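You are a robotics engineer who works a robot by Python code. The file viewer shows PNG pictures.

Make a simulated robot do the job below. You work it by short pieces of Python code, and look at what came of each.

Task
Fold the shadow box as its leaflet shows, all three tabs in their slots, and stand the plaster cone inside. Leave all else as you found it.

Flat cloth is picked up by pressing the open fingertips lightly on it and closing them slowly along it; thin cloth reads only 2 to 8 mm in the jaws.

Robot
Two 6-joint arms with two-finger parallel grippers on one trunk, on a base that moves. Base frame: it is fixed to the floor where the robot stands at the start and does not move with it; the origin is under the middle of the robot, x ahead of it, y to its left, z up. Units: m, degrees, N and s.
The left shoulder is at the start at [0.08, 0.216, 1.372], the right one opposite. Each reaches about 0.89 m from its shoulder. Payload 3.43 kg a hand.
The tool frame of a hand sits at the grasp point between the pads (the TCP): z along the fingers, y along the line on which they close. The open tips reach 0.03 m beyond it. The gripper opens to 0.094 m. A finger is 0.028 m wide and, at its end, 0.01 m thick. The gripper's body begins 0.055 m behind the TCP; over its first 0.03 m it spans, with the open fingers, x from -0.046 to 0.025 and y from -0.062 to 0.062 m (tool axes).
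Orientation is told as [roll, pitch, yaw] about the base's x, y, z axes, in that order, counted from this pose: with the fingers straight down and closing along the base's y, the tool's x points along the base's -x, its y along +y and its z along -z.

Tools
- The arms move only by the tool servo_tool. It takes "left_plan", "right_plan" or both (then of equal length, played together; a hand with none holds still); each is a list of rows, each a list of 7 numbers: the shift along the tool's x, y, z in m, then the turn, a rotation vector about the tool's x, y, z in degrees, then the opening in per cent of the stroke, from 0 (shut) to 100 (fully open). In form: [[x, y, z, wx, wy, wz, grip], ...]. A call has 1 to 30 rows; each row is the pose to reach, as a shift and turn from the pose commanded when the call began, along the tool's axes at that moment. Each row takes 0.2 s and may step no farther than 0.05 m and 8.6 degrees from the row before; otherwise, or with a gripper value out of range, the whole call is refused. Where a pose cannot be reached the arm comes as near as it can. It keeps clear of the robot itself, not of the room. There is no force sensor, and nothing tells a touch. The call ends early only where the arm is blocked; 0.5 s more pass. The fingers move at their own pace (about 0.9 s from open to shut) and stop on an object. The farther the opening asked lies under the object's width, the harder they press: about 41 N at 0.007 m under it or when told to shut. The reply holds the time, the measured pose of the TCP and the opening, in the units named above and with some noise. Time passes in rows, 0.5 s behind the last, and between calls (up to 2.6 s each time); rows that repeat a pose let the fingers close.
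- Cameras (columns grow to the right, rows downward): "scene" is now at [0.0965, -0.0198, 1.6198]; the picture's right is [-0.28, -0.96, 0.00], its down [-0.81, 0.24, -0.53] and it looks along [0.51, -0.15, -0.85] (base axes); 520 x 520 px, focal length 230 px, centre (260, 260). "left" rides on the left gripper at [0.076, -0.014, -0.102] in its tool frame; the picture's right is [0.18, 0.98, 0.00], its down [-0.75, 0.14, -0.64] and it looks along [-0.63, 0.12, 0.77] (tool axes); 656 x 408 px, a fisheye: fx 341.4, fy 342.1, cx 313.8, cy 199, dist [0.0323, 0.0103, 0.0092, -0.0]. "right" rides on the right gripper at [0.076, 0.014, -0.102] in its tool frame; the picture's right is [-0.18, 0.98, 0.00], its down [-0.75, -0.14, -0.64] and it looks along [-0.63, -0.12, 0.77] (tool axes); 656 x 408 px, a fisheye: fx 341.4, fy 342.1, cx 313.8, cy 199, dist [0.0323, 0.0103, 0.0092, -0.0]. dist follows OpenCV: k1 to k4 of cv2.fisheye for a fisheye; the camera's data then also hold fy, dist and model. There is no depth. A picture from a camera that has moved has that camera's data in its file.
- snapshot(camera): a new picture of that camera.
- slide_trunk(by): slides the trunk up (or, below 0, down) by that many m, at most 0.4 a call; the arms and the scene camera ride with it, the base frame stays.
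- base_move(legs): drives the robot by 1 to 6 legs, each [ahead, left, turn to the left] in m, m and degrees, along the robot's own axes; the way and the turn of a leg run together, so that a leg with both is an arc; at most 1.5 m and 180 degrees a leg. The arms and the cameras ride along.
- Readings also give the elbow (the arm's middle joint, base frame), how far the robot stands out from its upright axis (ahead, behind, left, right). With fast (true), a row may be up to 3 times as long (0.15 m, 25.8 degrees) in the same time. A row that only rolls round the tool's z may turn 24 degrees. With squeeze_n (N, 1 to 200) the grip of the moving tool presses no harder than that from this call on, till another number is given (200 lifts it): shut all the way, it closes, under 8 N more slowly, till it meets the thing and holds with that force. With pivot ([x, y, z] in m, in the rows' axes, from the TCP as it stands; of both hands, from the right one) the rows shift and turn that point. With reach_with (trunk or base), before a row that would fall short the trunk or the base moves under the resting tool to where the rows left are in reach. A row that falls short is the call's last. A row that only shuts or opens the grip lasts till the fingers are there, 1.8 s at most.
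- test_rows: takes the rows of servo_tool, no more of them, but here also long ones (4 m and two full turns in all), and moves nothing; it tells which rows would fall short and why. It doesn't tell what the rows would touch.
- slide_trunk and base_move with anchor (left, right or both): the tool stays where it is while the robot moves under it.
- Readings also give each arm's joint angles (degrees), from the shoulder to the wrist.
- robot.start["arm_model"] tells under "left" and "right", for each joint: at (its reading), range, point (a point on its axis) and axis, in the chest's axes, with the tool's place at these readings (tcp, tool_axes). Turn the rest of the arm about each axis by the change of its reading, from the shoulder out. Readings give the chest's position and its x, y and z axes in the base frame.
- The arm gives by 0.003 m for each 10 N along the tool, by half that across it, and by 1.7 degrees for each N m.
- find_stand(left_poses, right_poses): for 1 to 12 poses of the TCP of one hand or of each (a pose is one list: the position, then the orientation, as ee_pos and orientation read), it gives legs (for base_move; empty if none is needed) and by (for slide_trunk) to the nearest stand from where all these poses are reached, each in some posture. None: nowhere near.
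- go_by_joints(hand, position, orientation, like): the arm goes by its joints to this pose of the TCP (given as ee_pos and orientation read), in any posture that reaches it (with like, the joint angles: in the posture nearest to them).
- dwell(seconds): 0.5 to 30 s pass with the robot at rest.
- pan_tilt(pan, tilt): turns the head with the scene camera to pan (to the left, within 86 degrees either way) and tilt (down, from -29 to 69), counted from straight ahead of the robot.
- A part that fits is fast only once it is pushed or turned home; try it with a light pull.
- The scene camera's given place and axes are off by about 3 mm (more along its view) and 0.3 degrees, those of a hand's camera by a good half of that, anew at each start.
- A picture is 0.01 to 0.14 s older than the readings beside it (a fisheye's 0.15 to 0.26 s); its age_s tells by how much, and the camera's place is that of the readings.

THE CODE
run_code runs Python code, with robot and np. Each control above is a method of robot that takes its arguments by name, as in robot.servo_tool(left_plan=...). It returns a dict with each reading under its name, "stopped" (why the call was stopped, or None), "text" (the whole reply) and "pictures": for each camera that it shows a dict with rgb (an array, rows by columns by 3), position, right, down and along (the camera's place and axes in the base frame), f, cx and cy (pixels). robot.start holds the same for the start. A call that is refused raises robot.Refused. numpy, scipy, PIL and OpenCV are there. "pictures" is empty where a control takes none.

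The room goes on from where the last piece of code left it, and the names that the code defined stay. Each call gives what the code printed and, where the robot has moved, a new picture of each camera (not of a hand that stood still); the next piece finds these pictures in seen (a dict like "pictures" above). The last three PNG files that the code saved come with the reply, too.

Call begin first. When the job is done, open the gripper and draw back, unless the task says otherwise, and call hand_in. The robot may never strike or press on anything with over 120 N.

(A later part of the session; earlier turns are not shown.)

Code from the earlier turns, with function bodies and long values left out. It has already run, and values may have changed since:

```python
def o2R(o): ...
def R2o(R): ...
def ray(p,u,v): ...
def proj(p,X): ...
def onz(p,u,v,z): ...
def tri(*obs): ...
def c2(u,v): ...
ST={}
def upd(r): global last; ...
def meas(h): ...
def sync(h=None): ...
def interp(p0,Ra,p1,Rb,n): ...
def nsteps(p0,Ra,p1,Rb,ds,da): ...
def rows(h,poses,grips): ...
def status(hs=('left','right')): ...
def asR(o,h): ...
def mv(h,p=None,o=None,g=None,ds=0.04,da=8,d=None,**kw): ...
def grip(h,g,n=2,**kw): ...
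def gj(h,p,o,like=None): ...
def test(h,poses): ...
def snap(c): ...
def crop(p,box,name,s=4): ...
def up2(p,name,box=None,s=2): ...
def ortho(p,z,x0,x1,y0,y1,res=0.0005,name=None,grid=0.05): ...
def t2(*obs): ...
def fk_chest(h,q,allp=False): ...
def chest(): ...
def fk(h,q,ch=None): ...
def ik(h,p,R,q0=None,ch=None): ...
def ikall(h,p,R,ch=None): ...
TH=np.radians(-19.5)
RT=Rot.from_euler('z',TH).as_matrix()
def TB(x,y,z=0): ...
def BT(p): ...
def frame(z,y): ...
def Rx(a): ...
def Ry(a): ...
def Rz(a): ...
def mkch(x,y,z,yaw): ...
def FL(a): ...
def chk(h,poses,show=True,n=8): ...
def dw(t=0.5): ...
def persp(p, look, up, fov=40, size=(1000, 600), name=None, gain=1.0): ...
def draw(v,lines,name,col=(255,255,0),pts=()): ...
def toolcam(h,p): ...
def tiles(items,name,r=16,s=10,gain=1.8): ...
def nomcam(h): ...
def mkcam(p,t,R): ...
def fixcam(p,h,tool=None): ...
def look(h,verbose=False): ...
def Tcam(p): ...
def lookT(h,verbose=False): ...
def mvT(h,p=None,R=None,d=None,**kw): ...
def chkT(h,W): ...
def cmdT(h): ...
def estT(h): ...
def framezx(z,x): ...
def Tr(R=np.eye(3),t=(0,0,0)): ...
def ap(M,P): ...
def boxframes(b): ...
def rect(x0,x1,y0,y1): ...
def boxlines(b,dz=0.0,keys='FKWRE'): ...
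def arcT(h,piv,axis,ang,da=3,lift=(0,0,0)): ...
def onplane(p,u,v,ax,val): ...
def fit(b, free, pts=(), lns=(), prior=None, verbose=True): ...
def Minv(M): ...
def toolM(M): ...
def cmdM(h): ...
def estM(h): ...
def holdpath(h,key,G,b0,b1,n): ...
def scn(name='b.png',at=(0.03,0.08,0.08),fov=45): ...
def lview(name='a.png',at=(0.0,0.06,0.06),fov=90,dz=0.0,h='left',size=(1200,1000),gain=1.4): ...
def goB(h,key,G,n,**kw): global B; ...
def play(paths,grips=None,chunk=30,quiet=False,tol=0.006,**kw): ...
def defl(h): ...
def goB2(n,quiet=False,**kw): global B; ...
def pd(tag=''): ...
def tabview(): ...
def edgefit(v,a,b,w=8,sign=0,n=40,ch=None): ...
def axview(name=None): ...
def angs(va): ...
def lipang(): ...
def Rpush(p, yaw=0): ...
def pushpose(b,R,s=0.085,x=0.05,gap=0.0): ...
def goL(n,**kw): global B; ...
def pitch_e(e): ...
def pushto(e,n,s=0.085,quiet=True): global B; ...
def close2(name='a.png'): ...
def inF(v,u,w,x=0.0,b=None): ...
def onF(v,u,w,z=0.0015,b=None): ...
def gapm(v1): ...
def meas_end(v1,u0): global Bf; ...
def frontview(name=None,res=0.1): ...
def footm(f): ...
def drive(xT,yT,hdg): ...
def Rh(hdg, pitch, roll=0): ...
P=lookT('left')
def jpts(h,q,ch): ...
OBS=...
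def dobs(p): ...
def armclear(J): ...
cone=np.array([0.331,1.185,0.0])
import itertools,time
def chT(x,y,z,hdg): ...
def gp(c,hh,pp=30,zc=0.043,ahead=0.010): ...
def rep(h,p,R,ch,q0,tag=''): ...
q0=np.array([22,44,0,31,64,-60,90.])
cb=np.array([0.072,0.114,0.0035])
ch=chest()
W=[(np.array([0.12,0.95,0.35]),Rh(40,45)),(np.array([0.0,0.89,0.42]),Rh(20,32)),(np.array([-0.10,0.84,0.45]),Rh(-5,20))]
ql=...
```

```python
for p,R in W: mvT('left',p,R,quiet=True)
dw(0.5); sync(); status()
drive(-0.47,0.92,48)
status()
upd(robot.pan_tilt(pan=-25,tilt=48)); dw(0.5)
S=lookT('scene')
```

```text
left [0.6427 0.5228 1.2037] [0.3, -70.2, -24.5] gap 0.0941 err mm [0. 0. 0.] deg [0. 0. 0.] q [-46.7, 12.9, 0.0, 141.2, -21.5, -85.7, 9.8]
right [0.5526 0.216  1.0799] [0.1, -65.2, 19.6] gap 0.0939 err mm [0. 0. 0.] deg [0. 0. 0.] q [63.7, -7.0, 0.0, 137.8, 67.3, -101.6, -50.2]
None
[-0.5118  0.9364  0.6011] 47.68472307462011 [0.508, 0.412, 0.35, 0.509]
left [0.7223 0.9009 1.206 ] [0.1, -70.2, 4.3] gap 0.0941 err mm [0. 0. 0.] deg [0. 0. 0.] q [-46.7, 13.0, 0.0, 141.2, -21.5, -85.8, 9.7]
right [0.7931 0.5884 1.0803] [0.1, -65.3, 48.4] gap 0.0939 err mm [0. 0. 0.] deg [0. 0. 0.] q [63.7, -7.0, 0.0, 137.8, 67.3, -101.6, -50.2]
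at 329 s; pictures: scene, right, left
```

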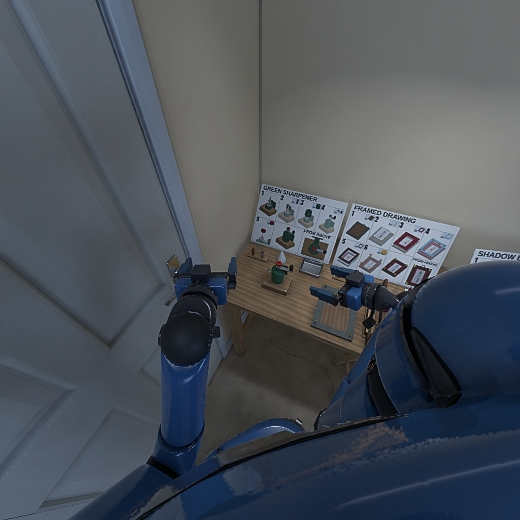

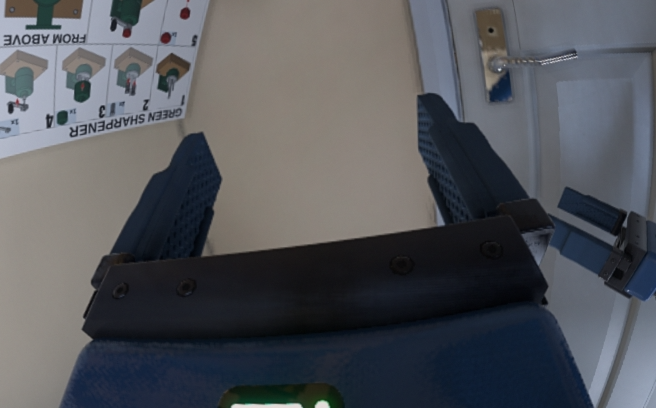

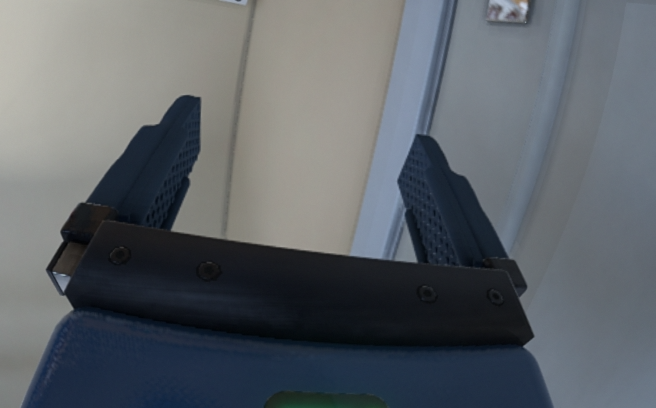

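```python
drive(-0.46,0.93,47.7)
ch=chest(); qr=np.array(ST['right_joint angles'])
print(cmdT('right'))
p0=np.array([0.20,1.02,0.33])
W=[(p0,Rh(75,28,0))]+[(p0,Rh(75,28,r)) for r in (60,120,180)]
for p,R in W: qr=rep('right',p,R,ch,qr)
qr=np.array(ST['right_joint angles'])
W2=[(p0,Rh(75,28,0))]+[(p0,Rh(75,28,r)) for r in (-60,-120,-180)]
for p,R in W2: qr=rep('right',p,R,ch,qr)
```

```text
None
[-0.4593  0.9296  0.601 ] 47.68977322319221 [0.509, 0.405, 0.363, 0.51]
(array([0.0702, 0.946 , 0.3296]), array([[-0.158 , -0.927 ,  0.3402],
       [-0.3851,  0.375 ,  0.8432],
       [-0.9092,  0.0022, -0.4163]]))
 [0.2  1.02 0.33] [ 47.  15.   0. 114.  59. -96. -50.] err 0.0 marg 19 clr 0.079 (1, 'stand') elbow [-0.12  0.84  0.26]
 [0.2  1.02 0.33] [ 47.  15.   0. 114.  59. -96.  10.] err 0.0 marg 19 clr 0.079 (1, 'stand') elbow [-0.12  0.84  0.26]
 [0.2  1.02 0.33] [ 47.  15.   0. 114.  59. -96.  70.] err 0.0 marg 19 clr 0.079 (1, 'stand') elbow [-0.12  0.84  0.26]
 [0.2  1.02 0.33] [ 47.  15.   0. 114.  59. -96. 130.] err 0.0 marg 19 clr 0.079 (1, 'stand') elbow [-0.12  0.84  0.26]
 [0.2  1.02 0.33] [ 47.  15.   0. 114.  59. -96. -50.] err 0.0 marg 19 clr 0.079 (1, 'stand') elbow [-0.12  0.84  0.26]
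 [0.2  1.02 0.33] [  47.   15.    0.  114.   59.  -96. -110.] err 0.0 marg 19 clr 0.079 (1, 'stand') elbow [-0.12  0.84  0.26]
 [0.2  1.02 0.33] [  47.   15.    0.  114.   59.  -96. -170.] err 0.0 marg 2 clr 0.079 (1, 'stand') elbow [-0.12  0.84  0.26]
 [0.2  1.02 0.33] [  47.   15.    0.  114.   59.  -96. -230.] err 0.0 marg -58 clr 0.079 (1, 'stand') elbow [-0.12  0.84  0.26]
at 331 s; pictures: scene, right, left
```

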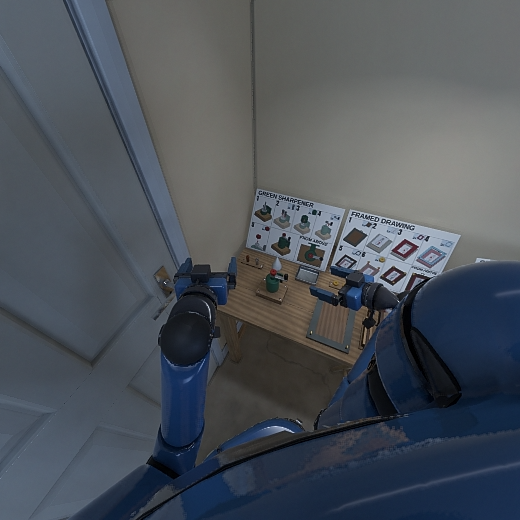

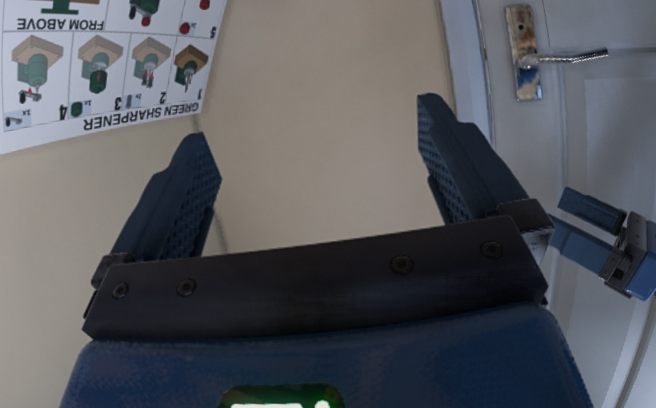

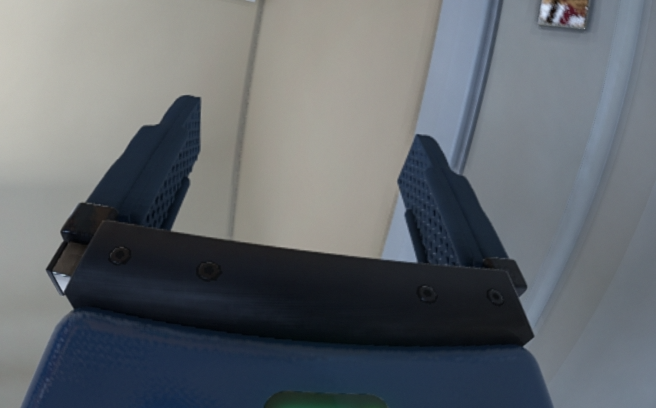

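```python
for p,R in W: mvT('right',p,R,quiet=True)
mvT('right',np.array([0.29,1.07,0.31]),Rh(80,30,180))
dw(0.5)
P1=lookT('right')
v=persp(P1,cone+[0,-0.03,0.03],np.array([0,1.,0.3]),fov=60,size=(1100,900),name='a.png',gain=1.4)
```

```text
right [1.0876 0.6092 1.0583] [0.2, 60.0, -119.2] gap 0.0939 err mm [-0.9  0.4 -1.7] deg [-0.  -0.1  0.1] q [42.0, 29.1, 0.0, 87.6, 56.6, -91.0, 120.5]
at 341 s; pictures: scene, right, a.png
```

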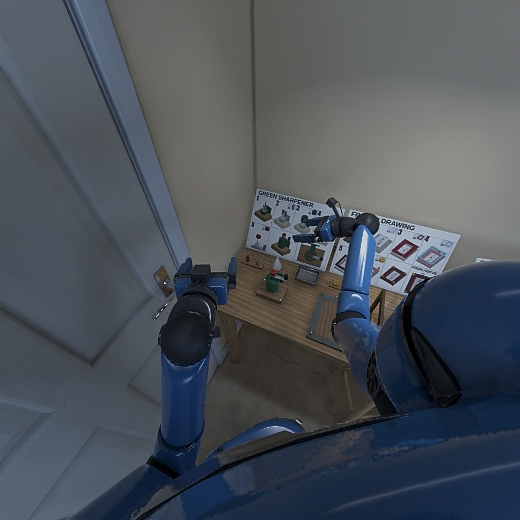

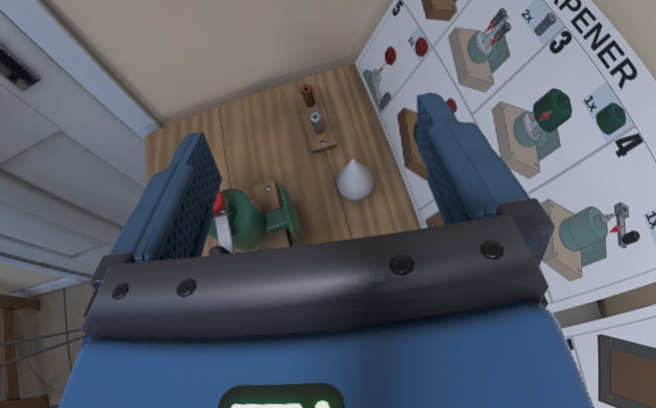

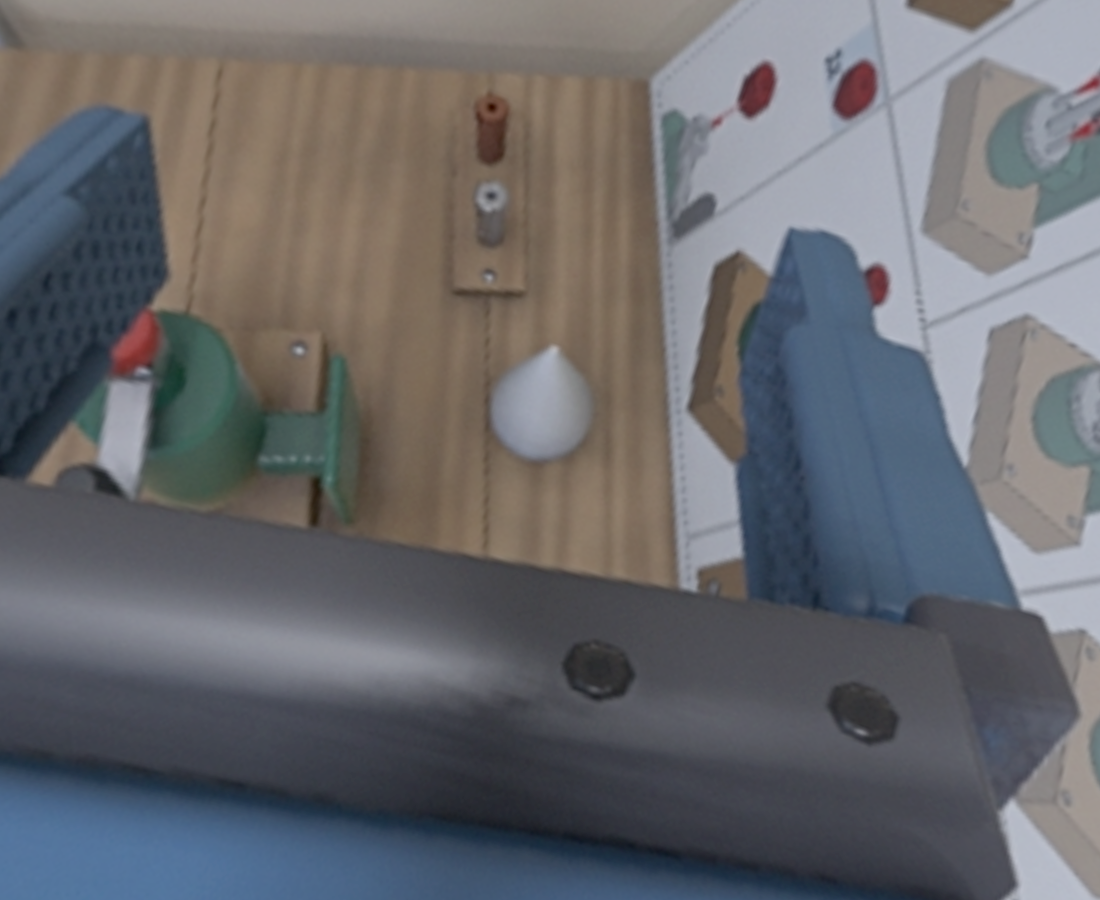

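```python
def conelines(c,r=0.025,h=0.076,ax=None,n=36):
    c=np.array(c,float); ax=np.array([0,0,1.]) if ax is None else np.array(ax)/np.linalg.norm(ax)
    u=np.cross(ax,[0,1,0]); u/=np.linalg.norm(u); w=np.cross(ax,u)
    ring=[c+r*(np.cos(a)*u+np.sin(a)*w) for a in np.linspace(0,2*np.pi,n+1)]
    L=[(ring[i],ring[i+1]) for i in range(n)]
    L+=[(c,c+h*ax)]
    return L
mvT('right',np.array([0.318,1.10,0.31]),Rh(80,30,180),quiet=True)
ch=chest(); ch2=(ch[0]-np.array([0,0,0.12]),ch[1])
rep('right',np.array([0.318,1.10,0.19]),Rh(80,30,180),ch2,np.array(ST['right_joint angles']))
upd(robot.slide_trunk(by=-0.12)); dw(); sync(); status()
print(cmdT('right')[0],cmdT('left')[0])
P2=lookT('right')
v1=persp(P1,cone+[0,0,0.03],np.array([0,1.,0.3]),fov=20,size=(800,800),gain=1.4)
draw(v1,conelines(cone),'a.png')
v2=persp(P2,cone+[0,0,0.03],np.array([0,1.,0.3]),fov=30,size=(800,800),gain=1.4)
draw(v2,conelines(cone),'b.png')
```

```text
[0.318 1.1   0.19 ] [ 39.  34.   0.  79.  55. -87. 119.] err 0.0 marg 28 clr 0.057 (1, 'stand') elbow [-0.02  0.88  0.2 ]
left [0.769  0.8771 1.0853] [0.2, -70.1, 4.2] gap 0.0941 err mm [0. 0. 0.] deg [0. 0. 0.] q [-46.7, 12.9, 0.0, 141.2, -21.5, -85.7, 9.8]
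right [1.124  0.6286 0.939 ] [0.3, 60.0, -119.1] gap 0.0939 err mm [0. 0. 0.] deg [0. 0. 0.] q [39.0, 34.0, 0.0, 79.3, 55.3, -86.7, 119.2]
[0.3168 1.1005 0.189 ] [-0.1008  1.2162  0.3353]
at 344 s; pictures: scene, right, left, a.png, b.png
```

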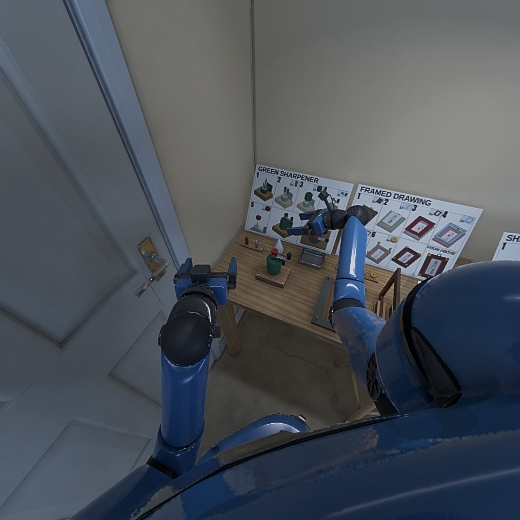

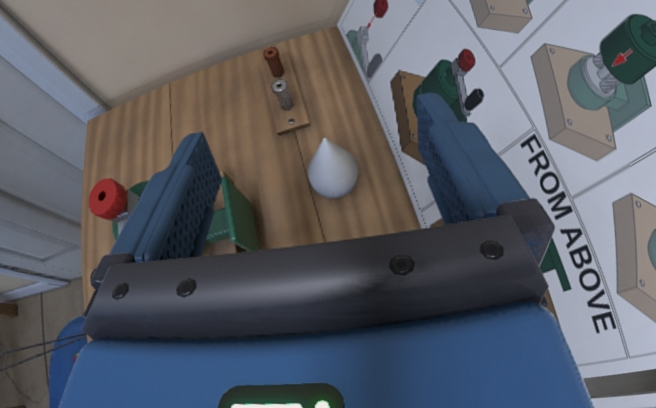

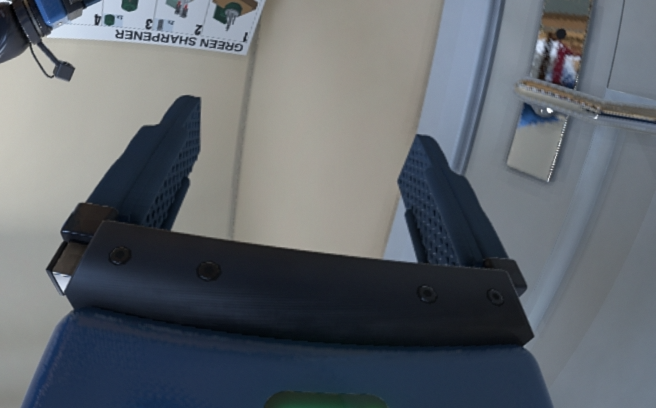

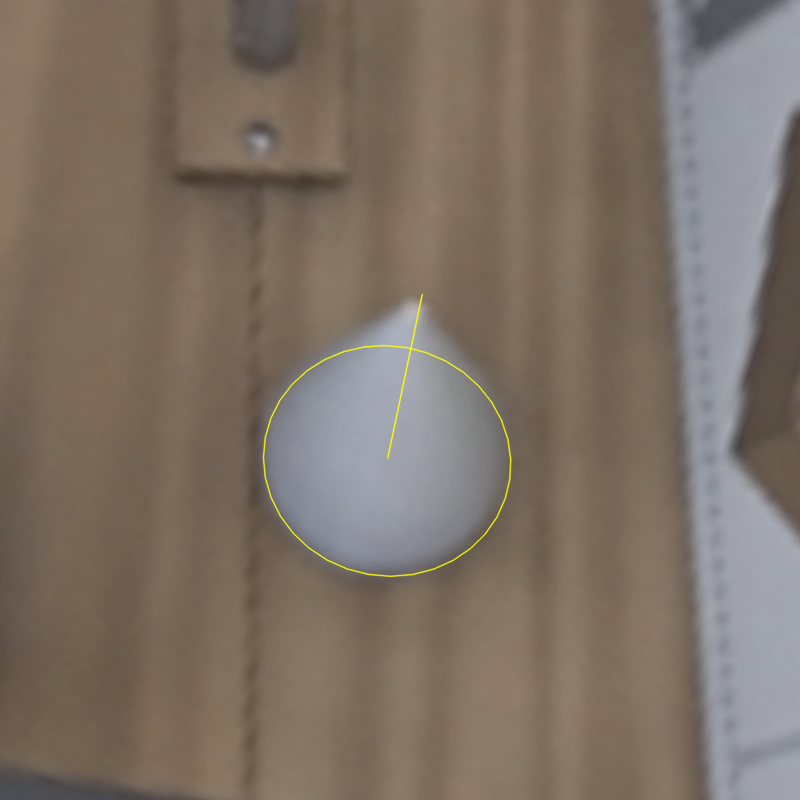

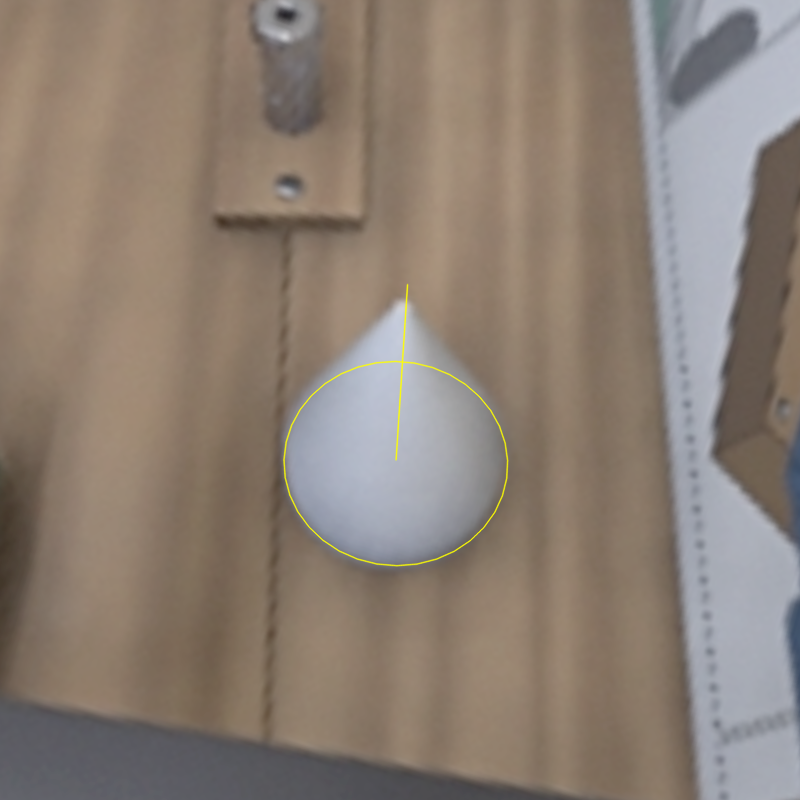

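```python
cone=np.array([0.3305,1.1845,0.0])
pG,RG=gp(cone,80,30,zc=0.041,ahead=0.008)
print(pG)
pPre=pG-0.05*RG[:,2]+[0,0,0.02]
chkT('right',[(pPre,RG),(pG,RG)])
mvT('right',pPre,RG,g=72,ds=0.02)
dw(0.5)
P3=lookT('right')
v=persp(P3,cone+[0,0,0.03],np.array([0,1.,0.3]),fov=60,size=(1100,900),gain=1.4)
draw(v,conelines(cone,h=0.07),'a.png')
S=lookT('scene')
v2=persp(S,np.array([0.3,1.1,0.08]),np.array([0,0,1.]),fov=30,size=(1000,800),name='b.png',gain=1.3)
```

```text
[0.3293 1.1777 0.045 ]
[ 36  34  62  57 -74 106] margin 30 min|j6| 74 res 0.0
[ 31  39  44  60 -64  97] margin 42 min|j6| 64 res 0.0
every row is in reach
right [1.1418 0.661  0.8412] [0.2, 60.1, -119.1] gap 0.068 err mm [1.6 1.5 1.2] deg [ 0.  -0.1  0.2] q [35.4, 33.7, 0.0, 61.9, 56.7, -73.8, 106.2]
at 346 s; pictures: scene, right, a.png, b.png
```

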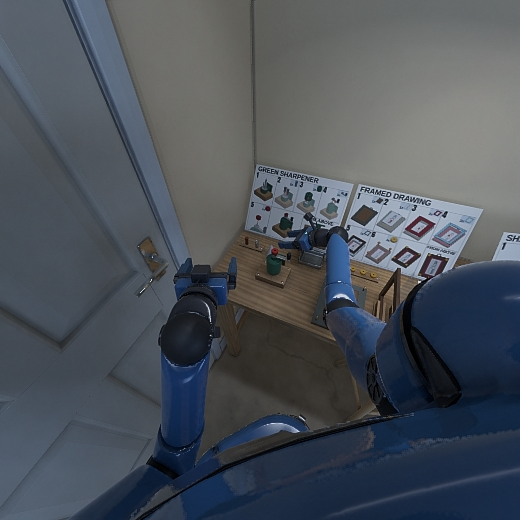

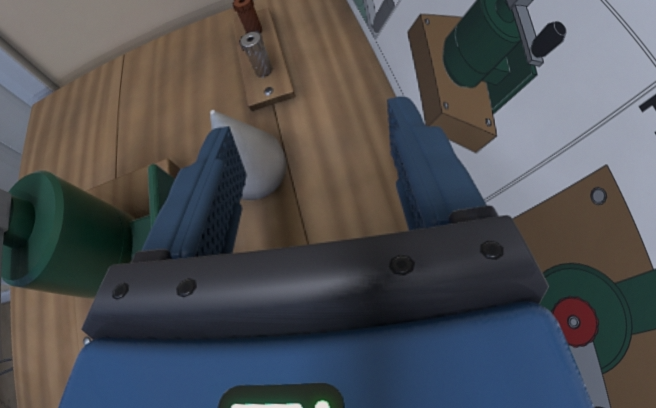

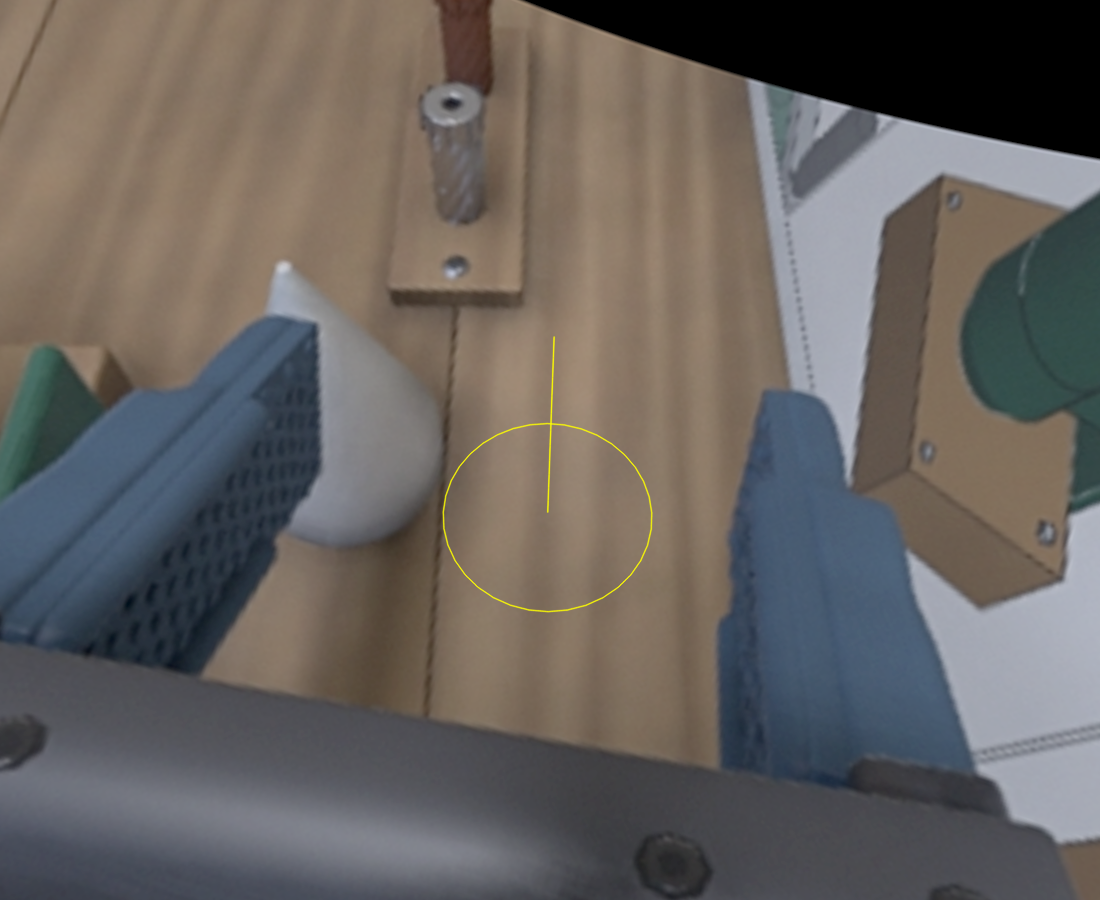

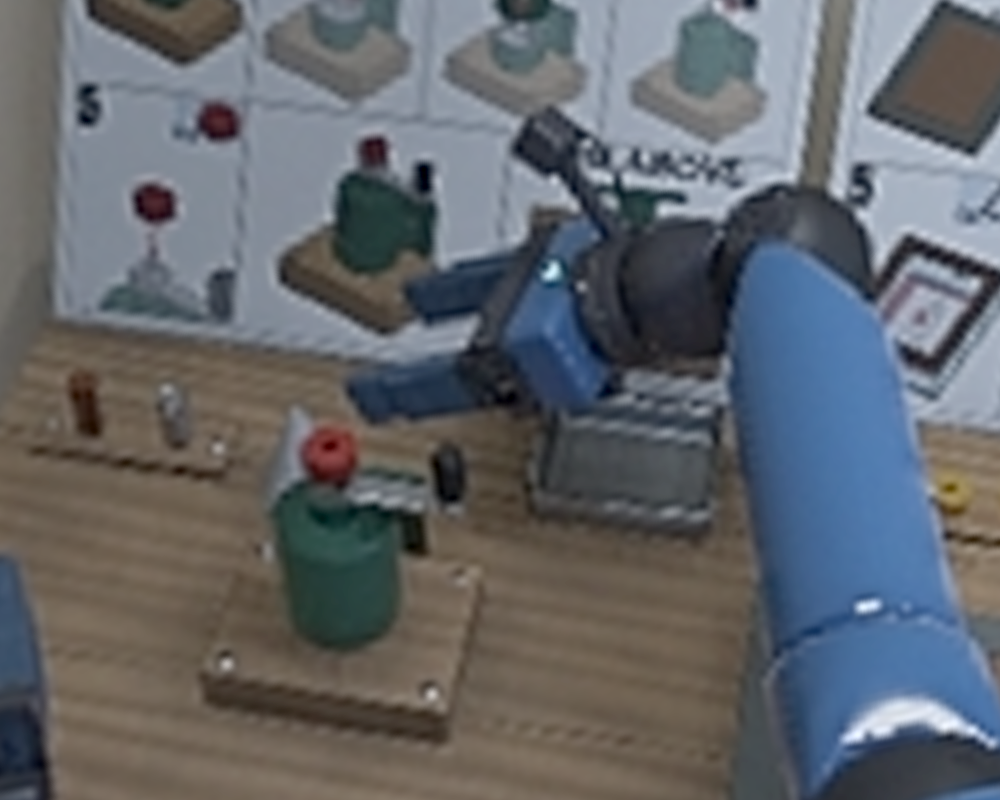

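```python
print(onplane(v,345,455,2,0.0), onplane(v,283,263,2,0.07))
mvT('right',d=[0,-0.01,0.06],ds=0.02)
dw(1.0)
P4=lookT('right')
dw(2.0)
P5=lookT('right')
c2=np.array([0.281,1.2,0])
va=persp(P4,c2+[0,0,0.03],np.array([0,1.,0.3]),fov=50,size=(1000,800),gain=1.4)
draw(va,conelines(c2,h=0.07),'a.png')
vb=persp(P5,c2+[0,0,0.03],np.array([0,1.,0.3]),fov=50,size=(1000,800),gain=1.4)
draw(vb,conelines(c2,h=0.07),'b.png')
```

```text
[0.2805 1.2001 0.    ] [0.2808 1.2009 0.07  ]
right [1.1353 0.6508 0.8997] [0.3, 60.1, -119.3] gap 0.068 err mm [-1.6  0.7 -0.3] deg [ 0.  -0.2 -0.1] q [36.6, 33.7, 0.0, 72.5, 54.9, -80.8, 114.7]
at 351 s; pictures: scene, right, a.png, b.png
```

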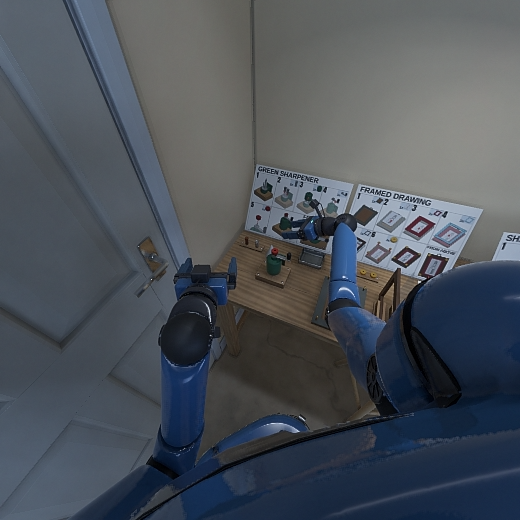

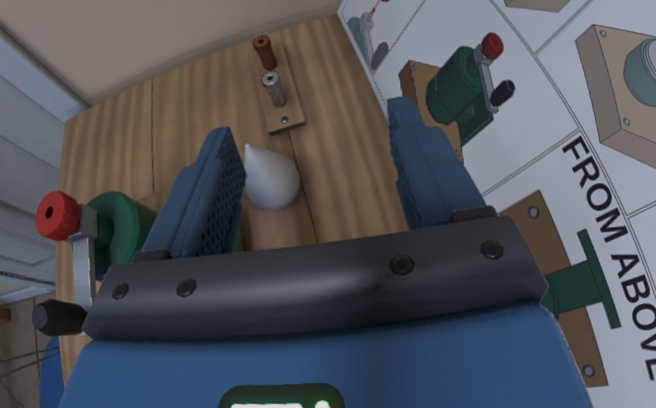

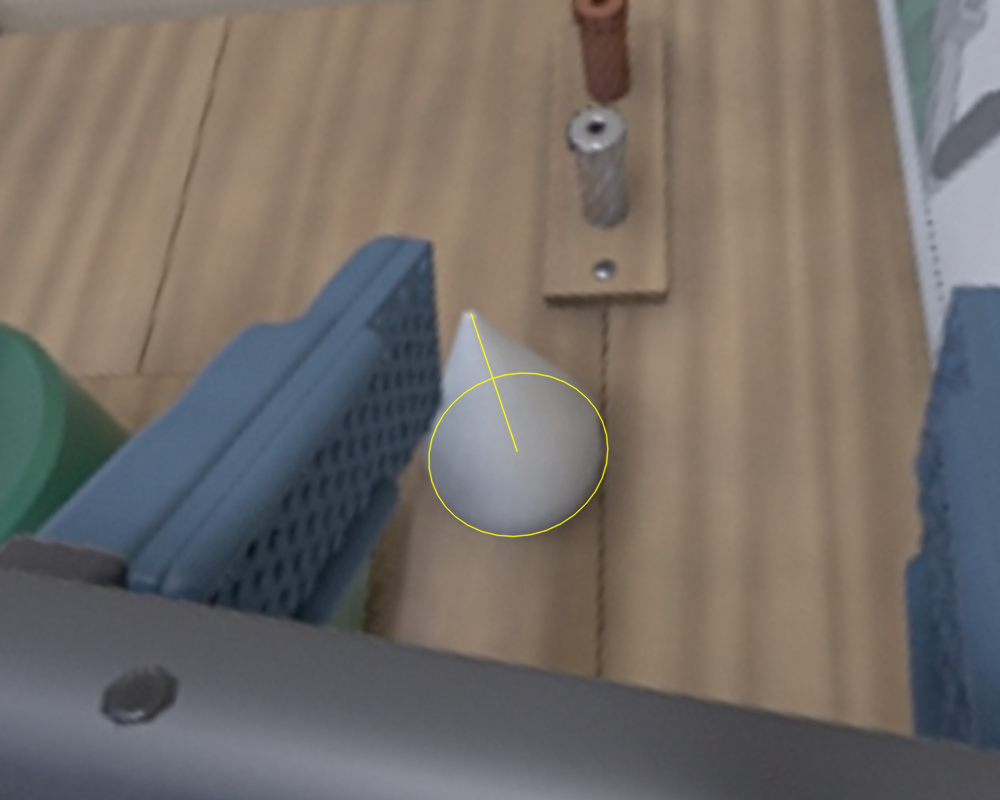

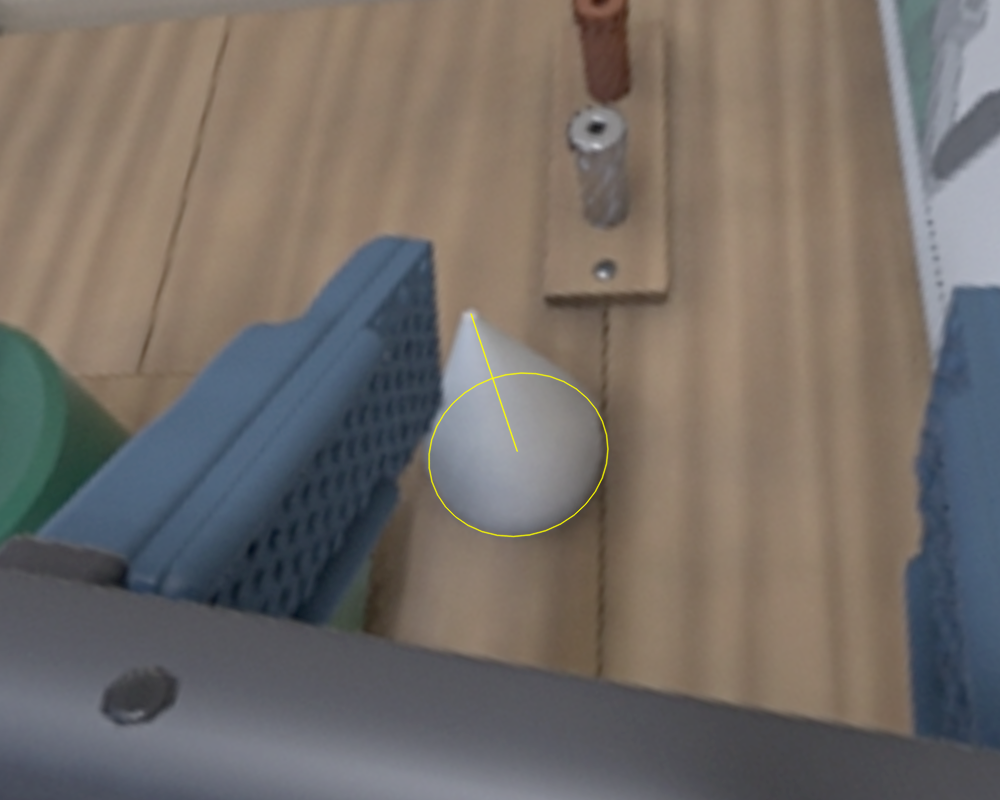

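```python
cone=np.array([0.2805,1.2003,0.0])
def boxl(a,b):
    a=np.array(a,float);b=np.array(b,float);L=[]
    for i in range(3):
        for s in itertools.product([0,1],repeat=2):
            p=a.copy();o=[j for j in range(3) if j!=i]
            for j,t in zip(o,s): p[j]=b[j] if t else a[j]
            q_=p.copy();q_[i]=b[i];L.append((p,q_))
    return L
PL=boxl((0.240,1.125,0.03),(0.247,1.18,0.077))+boxl((0.14,1.09,0),(0.235,1.22,0.03))
at=np.array([0.23,1.15,0.06])
va=persp(P1,at,np.array([0,1.,0.3]),fov=30,size=(900,800),gain=1.5); draw(va,PL,'a.png')
vb=persp(P,at,np.array([0,0,1.]),fov=35,size=(900,800),gain=1.5); draw(vb,PL,'b.png')
vc=persp(P3,at,np.array([0,1.,0.3]),fov=60,size=(900,800),gain=1.6); draw(vc,PL,'c.png')
```

```text
at 351 s; pictures: a.png, b.png, c.png
```

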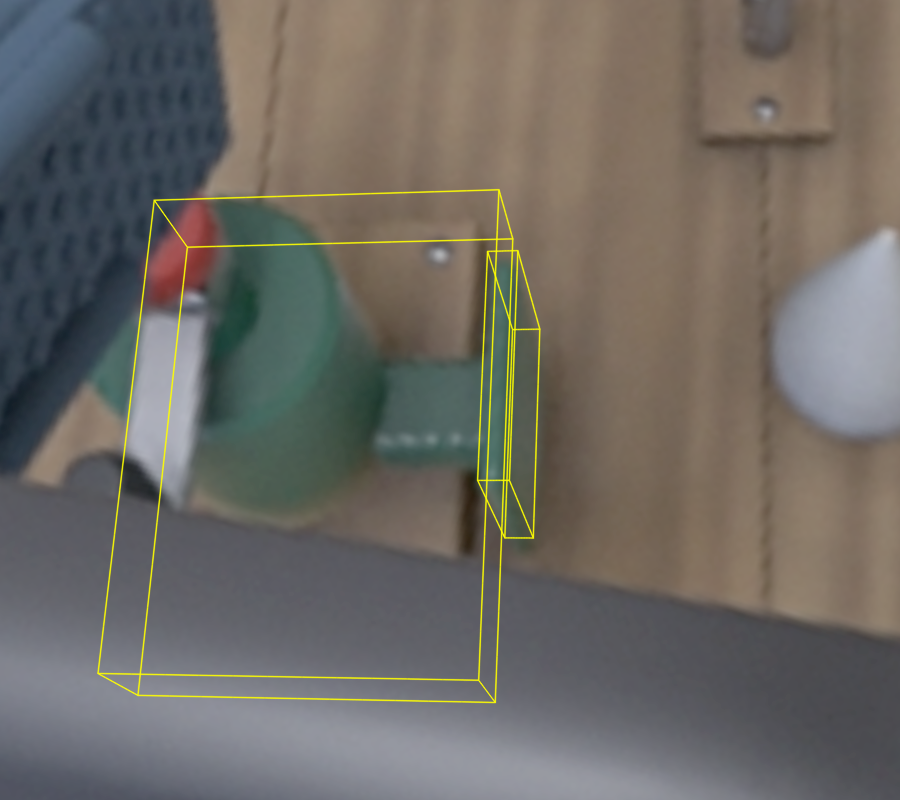

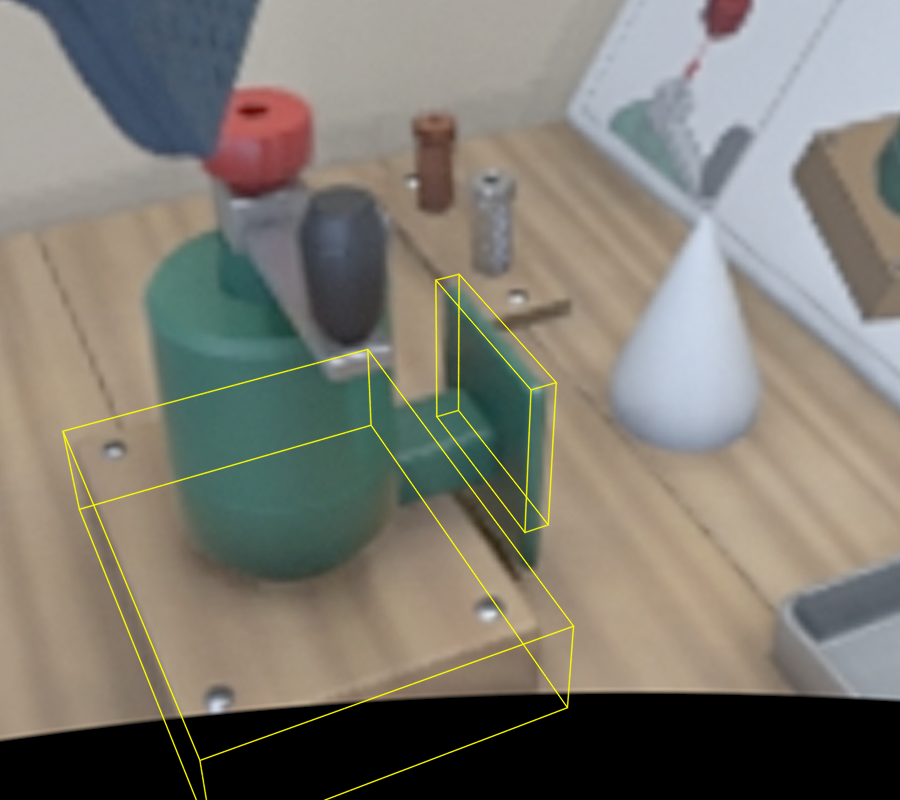

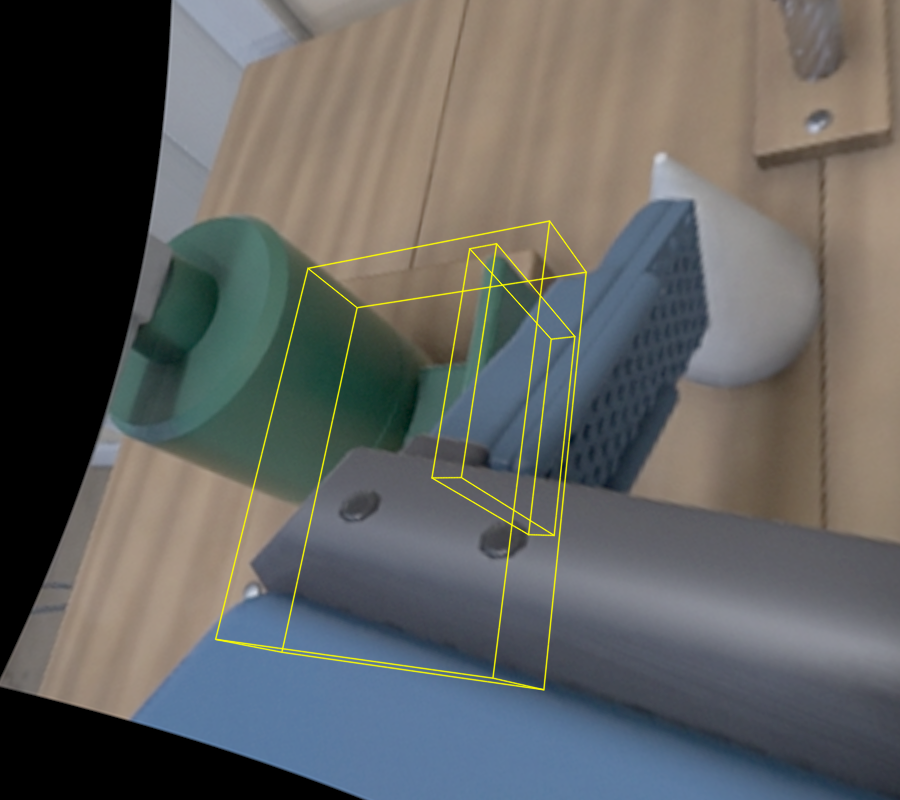

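```python
pT,RTl=estT('right')[:2]
def ray(Pc,u,v_):
    a=onplane(Pc,u,v_,2,0.0); d=a-Pc['position']; return Pc['position'],d/np.linalg.norm(d)
for (u,v_) in [(110,266),(512,215),(84,335),(547,298),(88,345),(552,310)]:
    o,d=ray(P5,u,v_); ot=RTl.T@(o-pT); dt=RTl.T@d
    print((u,v_),(ot+dt*(0.025-ot[0])/dt[0]).round(4))
def boxpts(a,b,st=0.004):
    g=[np.linspace(a[i],b[i],max(2,int(abs(b[i]-a[i])/st)+1)) for i in range(3)]
    G=np.array(np.meshgrid(*g,indexing='ij')).reshape(3,-1).T
    m=np.zeros(len(G),bool)
    for i in range(3): m|=np.isclose(G[:,i],a[i])|np.isclose(G[:,i],b[i])
    return G[m]
def handpts(gap,hw=0.058):
    parts={}
    f=[]
    for s in (1,-1):
        f.append(boxpts((-0.014,s*gap/2,0.005),(0.014,s*(gap/2+0.010),0.03)))
        f.append(boxpts((-0.016,s*gap/2,-0.055),(0.016,s*(gap/2+0.016),0.005)))
    parts['fing']=np.vstack(f)
    parts['body']=boxpts((-0.046,-hw,-0.12),(0.025,hw,-0.055))
    parts['cam']=boxpts((0.055,-0.01,-0.125),(0.1,0.035,-0.085))
    a=np.linspace(0,2*np.pi,24)
    parts['wrist']=np.vstack([np.c_[0.047*np.cos(a),0.047*np.sin(a),np.full(24,z)] for z in np.linspace(-0.25,-0.12,12)])
    return parts
OBS['plate']=((0.215,1.123,0.0),(0.249,1.181,0.078)); OBS['sharp_base']=((0.14,1.095,0),(0.23,1.212,0.03)); OBS['sharp']=((0.15,1.085,0),(0.216,1.185,0.16))
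OBS['rack']=((0.289,1.248,0),(0.328,1.365,0.007)); OBS['bush']=((0.298,1.275,0),(0.318,1.345,0.05))
def handclear(p,R,gap=0.055):
    out={}
    for k,G in handpts(gap).items():
        for o,d in dobs(p+G@R.T).items():
            out[(k,o)]=d.min()
    return sorted([(round(v_,4),k) for k,v_ in out.items()])[:4]
for hh in (105,115,120,125,130,135):
    for pp in (30,36):
        p,R=gp(cone,hh,pp,zc=0.025+0.014/np.cos(np.radians(pp)),ahead=0.010)
        print(hh,pp,handclear(p,R))
```

```text
Traceback (most recent call last):
  File "code31", line 6, in onplane
    o,d=ray(p,u,v);return o+d*(val-o[ax])/d[ax]
        ~~~^^^^^^^
  File "code103", line 3, in ray
    a=onplane(Pc,u,v_,2,0.0); d=a-Pc['position']; return Pc['position'],d/np.linalg.norm(d)
  File "code31", line 6, in onplane
    o,d=ray(p,u,v);return o+d*(val-o[ax])/d[ax]
        ~~~^^^^^^^
  File "code103", line 3, in ray
    a=onplane(Pc,u,v_,2,0.0); d=a-Pc['position']; return Pc['position'],d/np.linalg.norm(d)
RecursionError: maximum recursion depth exceeded
at 351 s; pictures: none, as the robot has not moved
```

```python
import cv2
def ray(p,u,v):
    fx=p['f']; fy=p.get('fy',fx) or fx
    if p.get('dist') is not None and str(p.get('model','')).startswith('fish'):
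        K=np.array([[fx,0,p['cx']],[0,fy,p['cy']],[0,0,1.]])
        x,y=cv2.fisheye.undistortPoints(np.array([[[u,v]]],float),K,np.array(p['dist'],float)).ravel()
    else:
        x,y=(u-p['cx'])/fx,(v-p['cy'])/fy
    d=x*np.array(p['right'])+y*np.array(p['down'])+np.array(p['along'])
    return np.array(p['position'],float),d/np.linalg.norm(d)
print(P5.get('model'),S.get('model'),S.get('dist'))
print(onplane(v,345,455,2,0.0), onplane(P5,247,145,2,0.07))
pT,RTl=estT('right')[:2]
for (u,v_) in [(110,266),(512,215),(84,335),(547,298),(88,345),(552,310)]:
    o,d=ray(P5,u,v_); ot=RTl.T@(o-pT); dt=RTl.T@d
    print((u,v_),(ot+dt*(0.025-ot[0])/dt[0]).round(4))
def boxpts(a,b,st=0.004):
    g=[np.linspace(a[i],b[i],max(2,int(abs(b[i]-a[i])/st)+1)) for i in range(3)]
    G=np.array(np.meshgrid(*g,indexing='ij')).reshape(3,-1).T
    m=np.zeros(len(G),bool)
    for i in range(3): m|=np.isclose(G[:,i],a[i])|np.isclose(G[:,i],b[i])
    return G[m]
def handpts(gap,hw=0.058):
    parts={}
    f=[]
    for s in (1,-1):
        f.append(boxpts((-0.014,s*gap/2,0.005),(0.014,s*(gap/2+0.010),0.03)))
        f.append(boxpts((-0.016,s*gap/2,-0.055),(0.016,s*(gap/2+0.016),0.005)))
    parts['fing']=np.vstack(f)
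    parts['body']=boxpts((-0.046,-hw,-0.12),(0.025,hw,-0.055))
    parts['cam']=boxpts((0.055,-0.01,-0.125),(0.1,0.035,-0.085))
    a=np.linspace(0,2*np.pi,24)
    parts['wrist']=np.vstack([np.c_[0.047*np.cos(a),0.047*np.sin(a),np.full(24,z)] for z in np.linspace(-0.25,-0.12,12)])
    return parts
OBS['plate']=((0.215,1.123,0.0),(0.249,1.181,0.078)); OBS['sharp_base']=((0.14,1.095,0),(0.23,1.212,0.03)); OBS['sharp']=((0.15,1.085,0),(0.216,1.185,0.16))
OBS['rack']=((0.289,1.248,0),(0.328,1.365,0.007)); OBS['bush']=((0.298,1.275,0),(0.318,1.345,0.05))
def handclear(p,R,gap=0.055):
    out={}
    for k,G in handpts(gap).items():
        for o,d in dobs(p+G@R.T).items():
            out[(k,o)]=float(d.min())
    return sorted([(round(v_,4),k) for k,v_ in out.items()])[:4]
for hh in (105,115,120,125,130,135):
    for pp in (30,36):
        p,R=gp(cone,hh,pp,zc=0.025+0.014/np.cos(np.radians(pp)),ahead=0.010)
        print(hh,pp,handclear(p,R))
```

```text
fisheye None None
[0.2805 1.2001 0.    ] [0.2808 1.1999 0.07  ]
(110, 266) [ 0.025  -0.0447 -0.0566]
(512, 215) [ 0.025   0.0462 -0.0565]
(84, 335) [ 0.025  -0.0432 -0.0756]
(547, 298) [ 0.025   0.0444 -0.0764]
(88, 345) [ 0.025  -0.0408 -0.0779]
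(552, 310) [ 0.025   0.0443 -0.0788]
105 30 [(0.0, ('body', 'plate')), (0.0, ('fing', 'plate')), (0.01, ('fing', 'sharp_base')), (0.0155, ('body', 'sharp_base'))]
105 36 [(0.0, ('body', 'plate')), (0.0, ('fing', 'plate')), (0.01, ('fing', 'sharp_base')), (0.0183, ('body', 'sharp'))]
115 30 [(0.0, ('fing', 'plate')), (0.0019, ('body', 'plate')), (0.0092, ('fing', 'sharp_base')), (0.019, ('fing', 'table'))]
115 36 [(0.0, ('fing', 'plate')), (0.0022, ('body', 'plate')), (0.0094, ('fing', 'sharp_base')), (0.0192, ('fing', 'table'))]
120 30 [(0.0, ('fing', 'plate')), (0.0079, ('body', 'plate')), (0.0093, ('fing', 'sharp_base')), (0.0173, ('body', 'tray'))]
120 36 [(0.0, ('fing', 'plate')), (0.008, ('body', 'plate')), (0.0096, ('fing', 'sharp_base')), (0.0192, ('fing', 'table'))]
125 30 [(0.0, ('fing', 'plate')), (0.0097, ('fing', 'sharp_base')), (0.0142, ('body', 'plate')), (0.0154, ('body', 'tray'))]
125 36 [(0.0, ('fing', 'plate')), (0.0101, ('fing', 'sharp_base')), (0.014, ('body', 'plate')), (0.0192, ('fing', 'table'))]
130 30 [(0.0, ('fing', 'plate')), (0.0104, ('fing', 'sharp_base')), (0.0112, ('wrist', 'leaf')), (0.0159, ('body', 'tray'))]
130 36 [(0.0, ('fing', 'plate')), (0.0106, ('fing', 'sharp_base')), (0.0192, ('fing', 'table')), (0.02, ('body', 'plate'))]
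135 30 [(-0.0009, ('wrist', 'leaf')), (0.0, ('fing', 'plate')), (0.0114, ('fing', 'sharp_base')), (0.0117, ('body', 'leaf'))]
135 36 [(0.0, ('fing', 'plate')), (0.0114, ('fing', 'sharp_base')), (0.0192, ('fing', 'table')), (0.0192, ('wrist', 'leaf'))]
at 351 s; pictures: none, as the robot has not moved
```

```python
OBS['sharp']=((0.154,1.122,0),(0.216,1.185,0.112)); OBS['crank']=((0.17,1.085,0.1),(0.2,1.168,0.158))
for hh in (-10,0,10):
    R=Rh(hh,90,0); p=cone+[0,0,0.052]
    print(hh,handclear(p,R,gap=0.06))
ch=chest(); print(BT(ch[0]))
qs=np.array([20,50,0,30,0,-95,30.])
for st in [None,(-0.43,0.96,1.23,48),(-0.43,0.96,1.26,48),(-0.46,0.93,1.19,48)]:
    c_=ch if st is None else chT(*st); print(st)
    for z in (0.052,0.12,0.22):
        rep('right',cone+[0,0,z],Rh(0,90,0),c_,qs)
```

```text
-10 [(0.0078, ('fing', 'plate')), (0.0173, ('fing', 'rack')), (0.022, ('fing', 'table')), (0.029, ('body', 'plate'))]
0 [(0.0155, ('fing', 'plate')), (0.0169, ('fing', 'rack')), (0.022, ('fing', 'table')), (0.0223, ('cam', 'crank'))]
10 [(0.0051, ('cam', 'crank')), (0.0162, ('fing', 'rack')), (0.021, ('fing', 'plate')), (0.022, ('fing', 'table'))]
[-0.4605  0.9302  0.4798]
None
 [0.28  1.2   0.052] [ 14.  56.   0.  31.   0. -87.  34.] err 0.0 marg 28 clr 0.046 (3, 'crank') elbow [0.02 1.02 0.31]
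 [0.28 1.2  0.12] [  14.   55.    0.   46.    0. -101.   34.] err 0.0 marg 14 clr 0.083 (1, 'crank') elbow [0.02 1.02 0.3 ]
 [0.28 1.2  0.22] [  14.   60.    0.   54.    0. -114.   34.] err 0.0 marg 1 clr 0.127 (1, 'crank') elbow [0.03 1.03 0.33]
(-0.43, 0.96, 1.23, 48)
 [0.28  1.2   0.052] [  15.   43.    0.   56.    0. -100.   33.] err 0.0 marg 15 clr 0.03 (2, 'crank') elbow [0.01 1.03 0.24]
 [0.28 1.2  0.12] [  15.   45.    0.   65.    0. -110.   33.] err 0.0 marg 5 clr 0.05 (1, 'crank') elbow [0.02 1.03 0.25]
 [0.28 1.2  0.22] [  15.   52.    0.   71.    0. -123.   33.] err 0.0 marg -8 clr 0.096 (1, 'crank') elbow [0.04 1.04 0.28]
(-0.43, 0.96, 1.26, 48)
 [0.28  1.2   0.052] [ 15.  43.   0.  51.   0. -94.  33.] err 0.0 marg 21 clr 0.044 (2, 'crank') elbow [0.01 1.03 0.27]
 [0.28 1.2  0.12] [  15.   44.    0.   62.    0. -106.   33.] err 0.0 marg 9 clr 0.066 (1, 'crank') elbow [0.02 1.03 0.28]
 [0.28 1.2  0.22] [  15.   49.    0.   70.    0. -119.   33.] err 0.0 marg -4 clr 0.108 (1, 'crank') elbow [0.03 1.04 0.3 ]
(-0.46, 0.93, 1.19, 48)
 [0.28  1.2   0.052] [ 14.  54.   0.  42.   0. -96.  34.] err 0.0 marg 19 clr 0.039 (2, 'crank') elbow [0.02 1.02 0.26]
 [0.28 1.2  0.12] [  14.   56.    0.   51.    0. -107.   34.] err 0.0 marg 8 clr 0.061 (1, 'crank') elbow [0.02 1.02 0.27]
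 [0.28 1.2  0.22] [  14.   63.    0.   56.    0. -118.   34.] err 0.0 marg -3 clr 0.111 (1, 'crank') elbow [0.03 1.03 0.31]
at 351 s; pictures: none, as the robot has not moved
```

```python
qr=np.array(ST['right_joint angles'])
Rd=Rh(0,90,0)
W=[(np.array([0.315,1.15,0.18]),Rh(80,35,180)),(np.array([0.31,1.18,0.18]),Rh(90,60,180)),(np.array([0.30,1.19,0.17]),Rh(130,80,180)),(np.array([0.285,1.2,0.15]),Rd)]
for p,R in W:
    qr=rep('right',p,R,ch,qr); print('    ',handclear(p,R,0.068)[:2])
print(np.abs(Rh(180,90,180)-Rd).max())
chkT('right',W)
```

```text
[0.315 1.15  0.18 ] [ 33.  36.   0.  76.  48. -84. 123.] err 0.0 marg 31 clr 0.086 (1, 'stand') elbow [-0.01  0.91  0.21]
     [(0.0482, ('body', 'crank')), (0.0644, ('fing', 'crank'))]
 [0.31 1.18 0.18] [ 25.  49.   0.  64.  28. -99. 121.] err 0.0 marg 16 clr 0.09 (1, 'crank') elbow [0.03 0.96 0.27]
     [(0.0608, ('fing', 'crank')), (0.061, ('fing', 'sharp'))]
 [0.3  1.19 0.17] [  18.   61.    0.   42.   10. -104.   82.] err 0.0 marg 11 clr 0.111 (1, 'crank') elbow [0.05 1.01 0.34]
     [(0.049, ('fing', 'sharp')), (0.052, ('fing', 'crank'))]
 [0.285 1.2   0.15 ] [  14.   57.    0.   47.    0. -104.   34.] err 0.0 marg 11 clr 0.095 (1, 'crank') elbow [0.02 1.02 0.31]
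     [(0.0474, ('fing', 'plate')), (0.0556, ('fing', 'sharp'))]
4.440892098500626e-16
[ 33  36  76  48 -84 123] margin 31 min|j6| 81 res 0.0
[ 25  49  64  28 -99 121] margin 16 min|j6| 87 res 0.0
[  18   61   42   10 -104   82] margin 11 min|j6| 100 res 0.0
[  14   57   47    0 -104   34] margin 11 min|j6| 104 res 0.0
every row is in reach
at 351 s; pictures: scene
```

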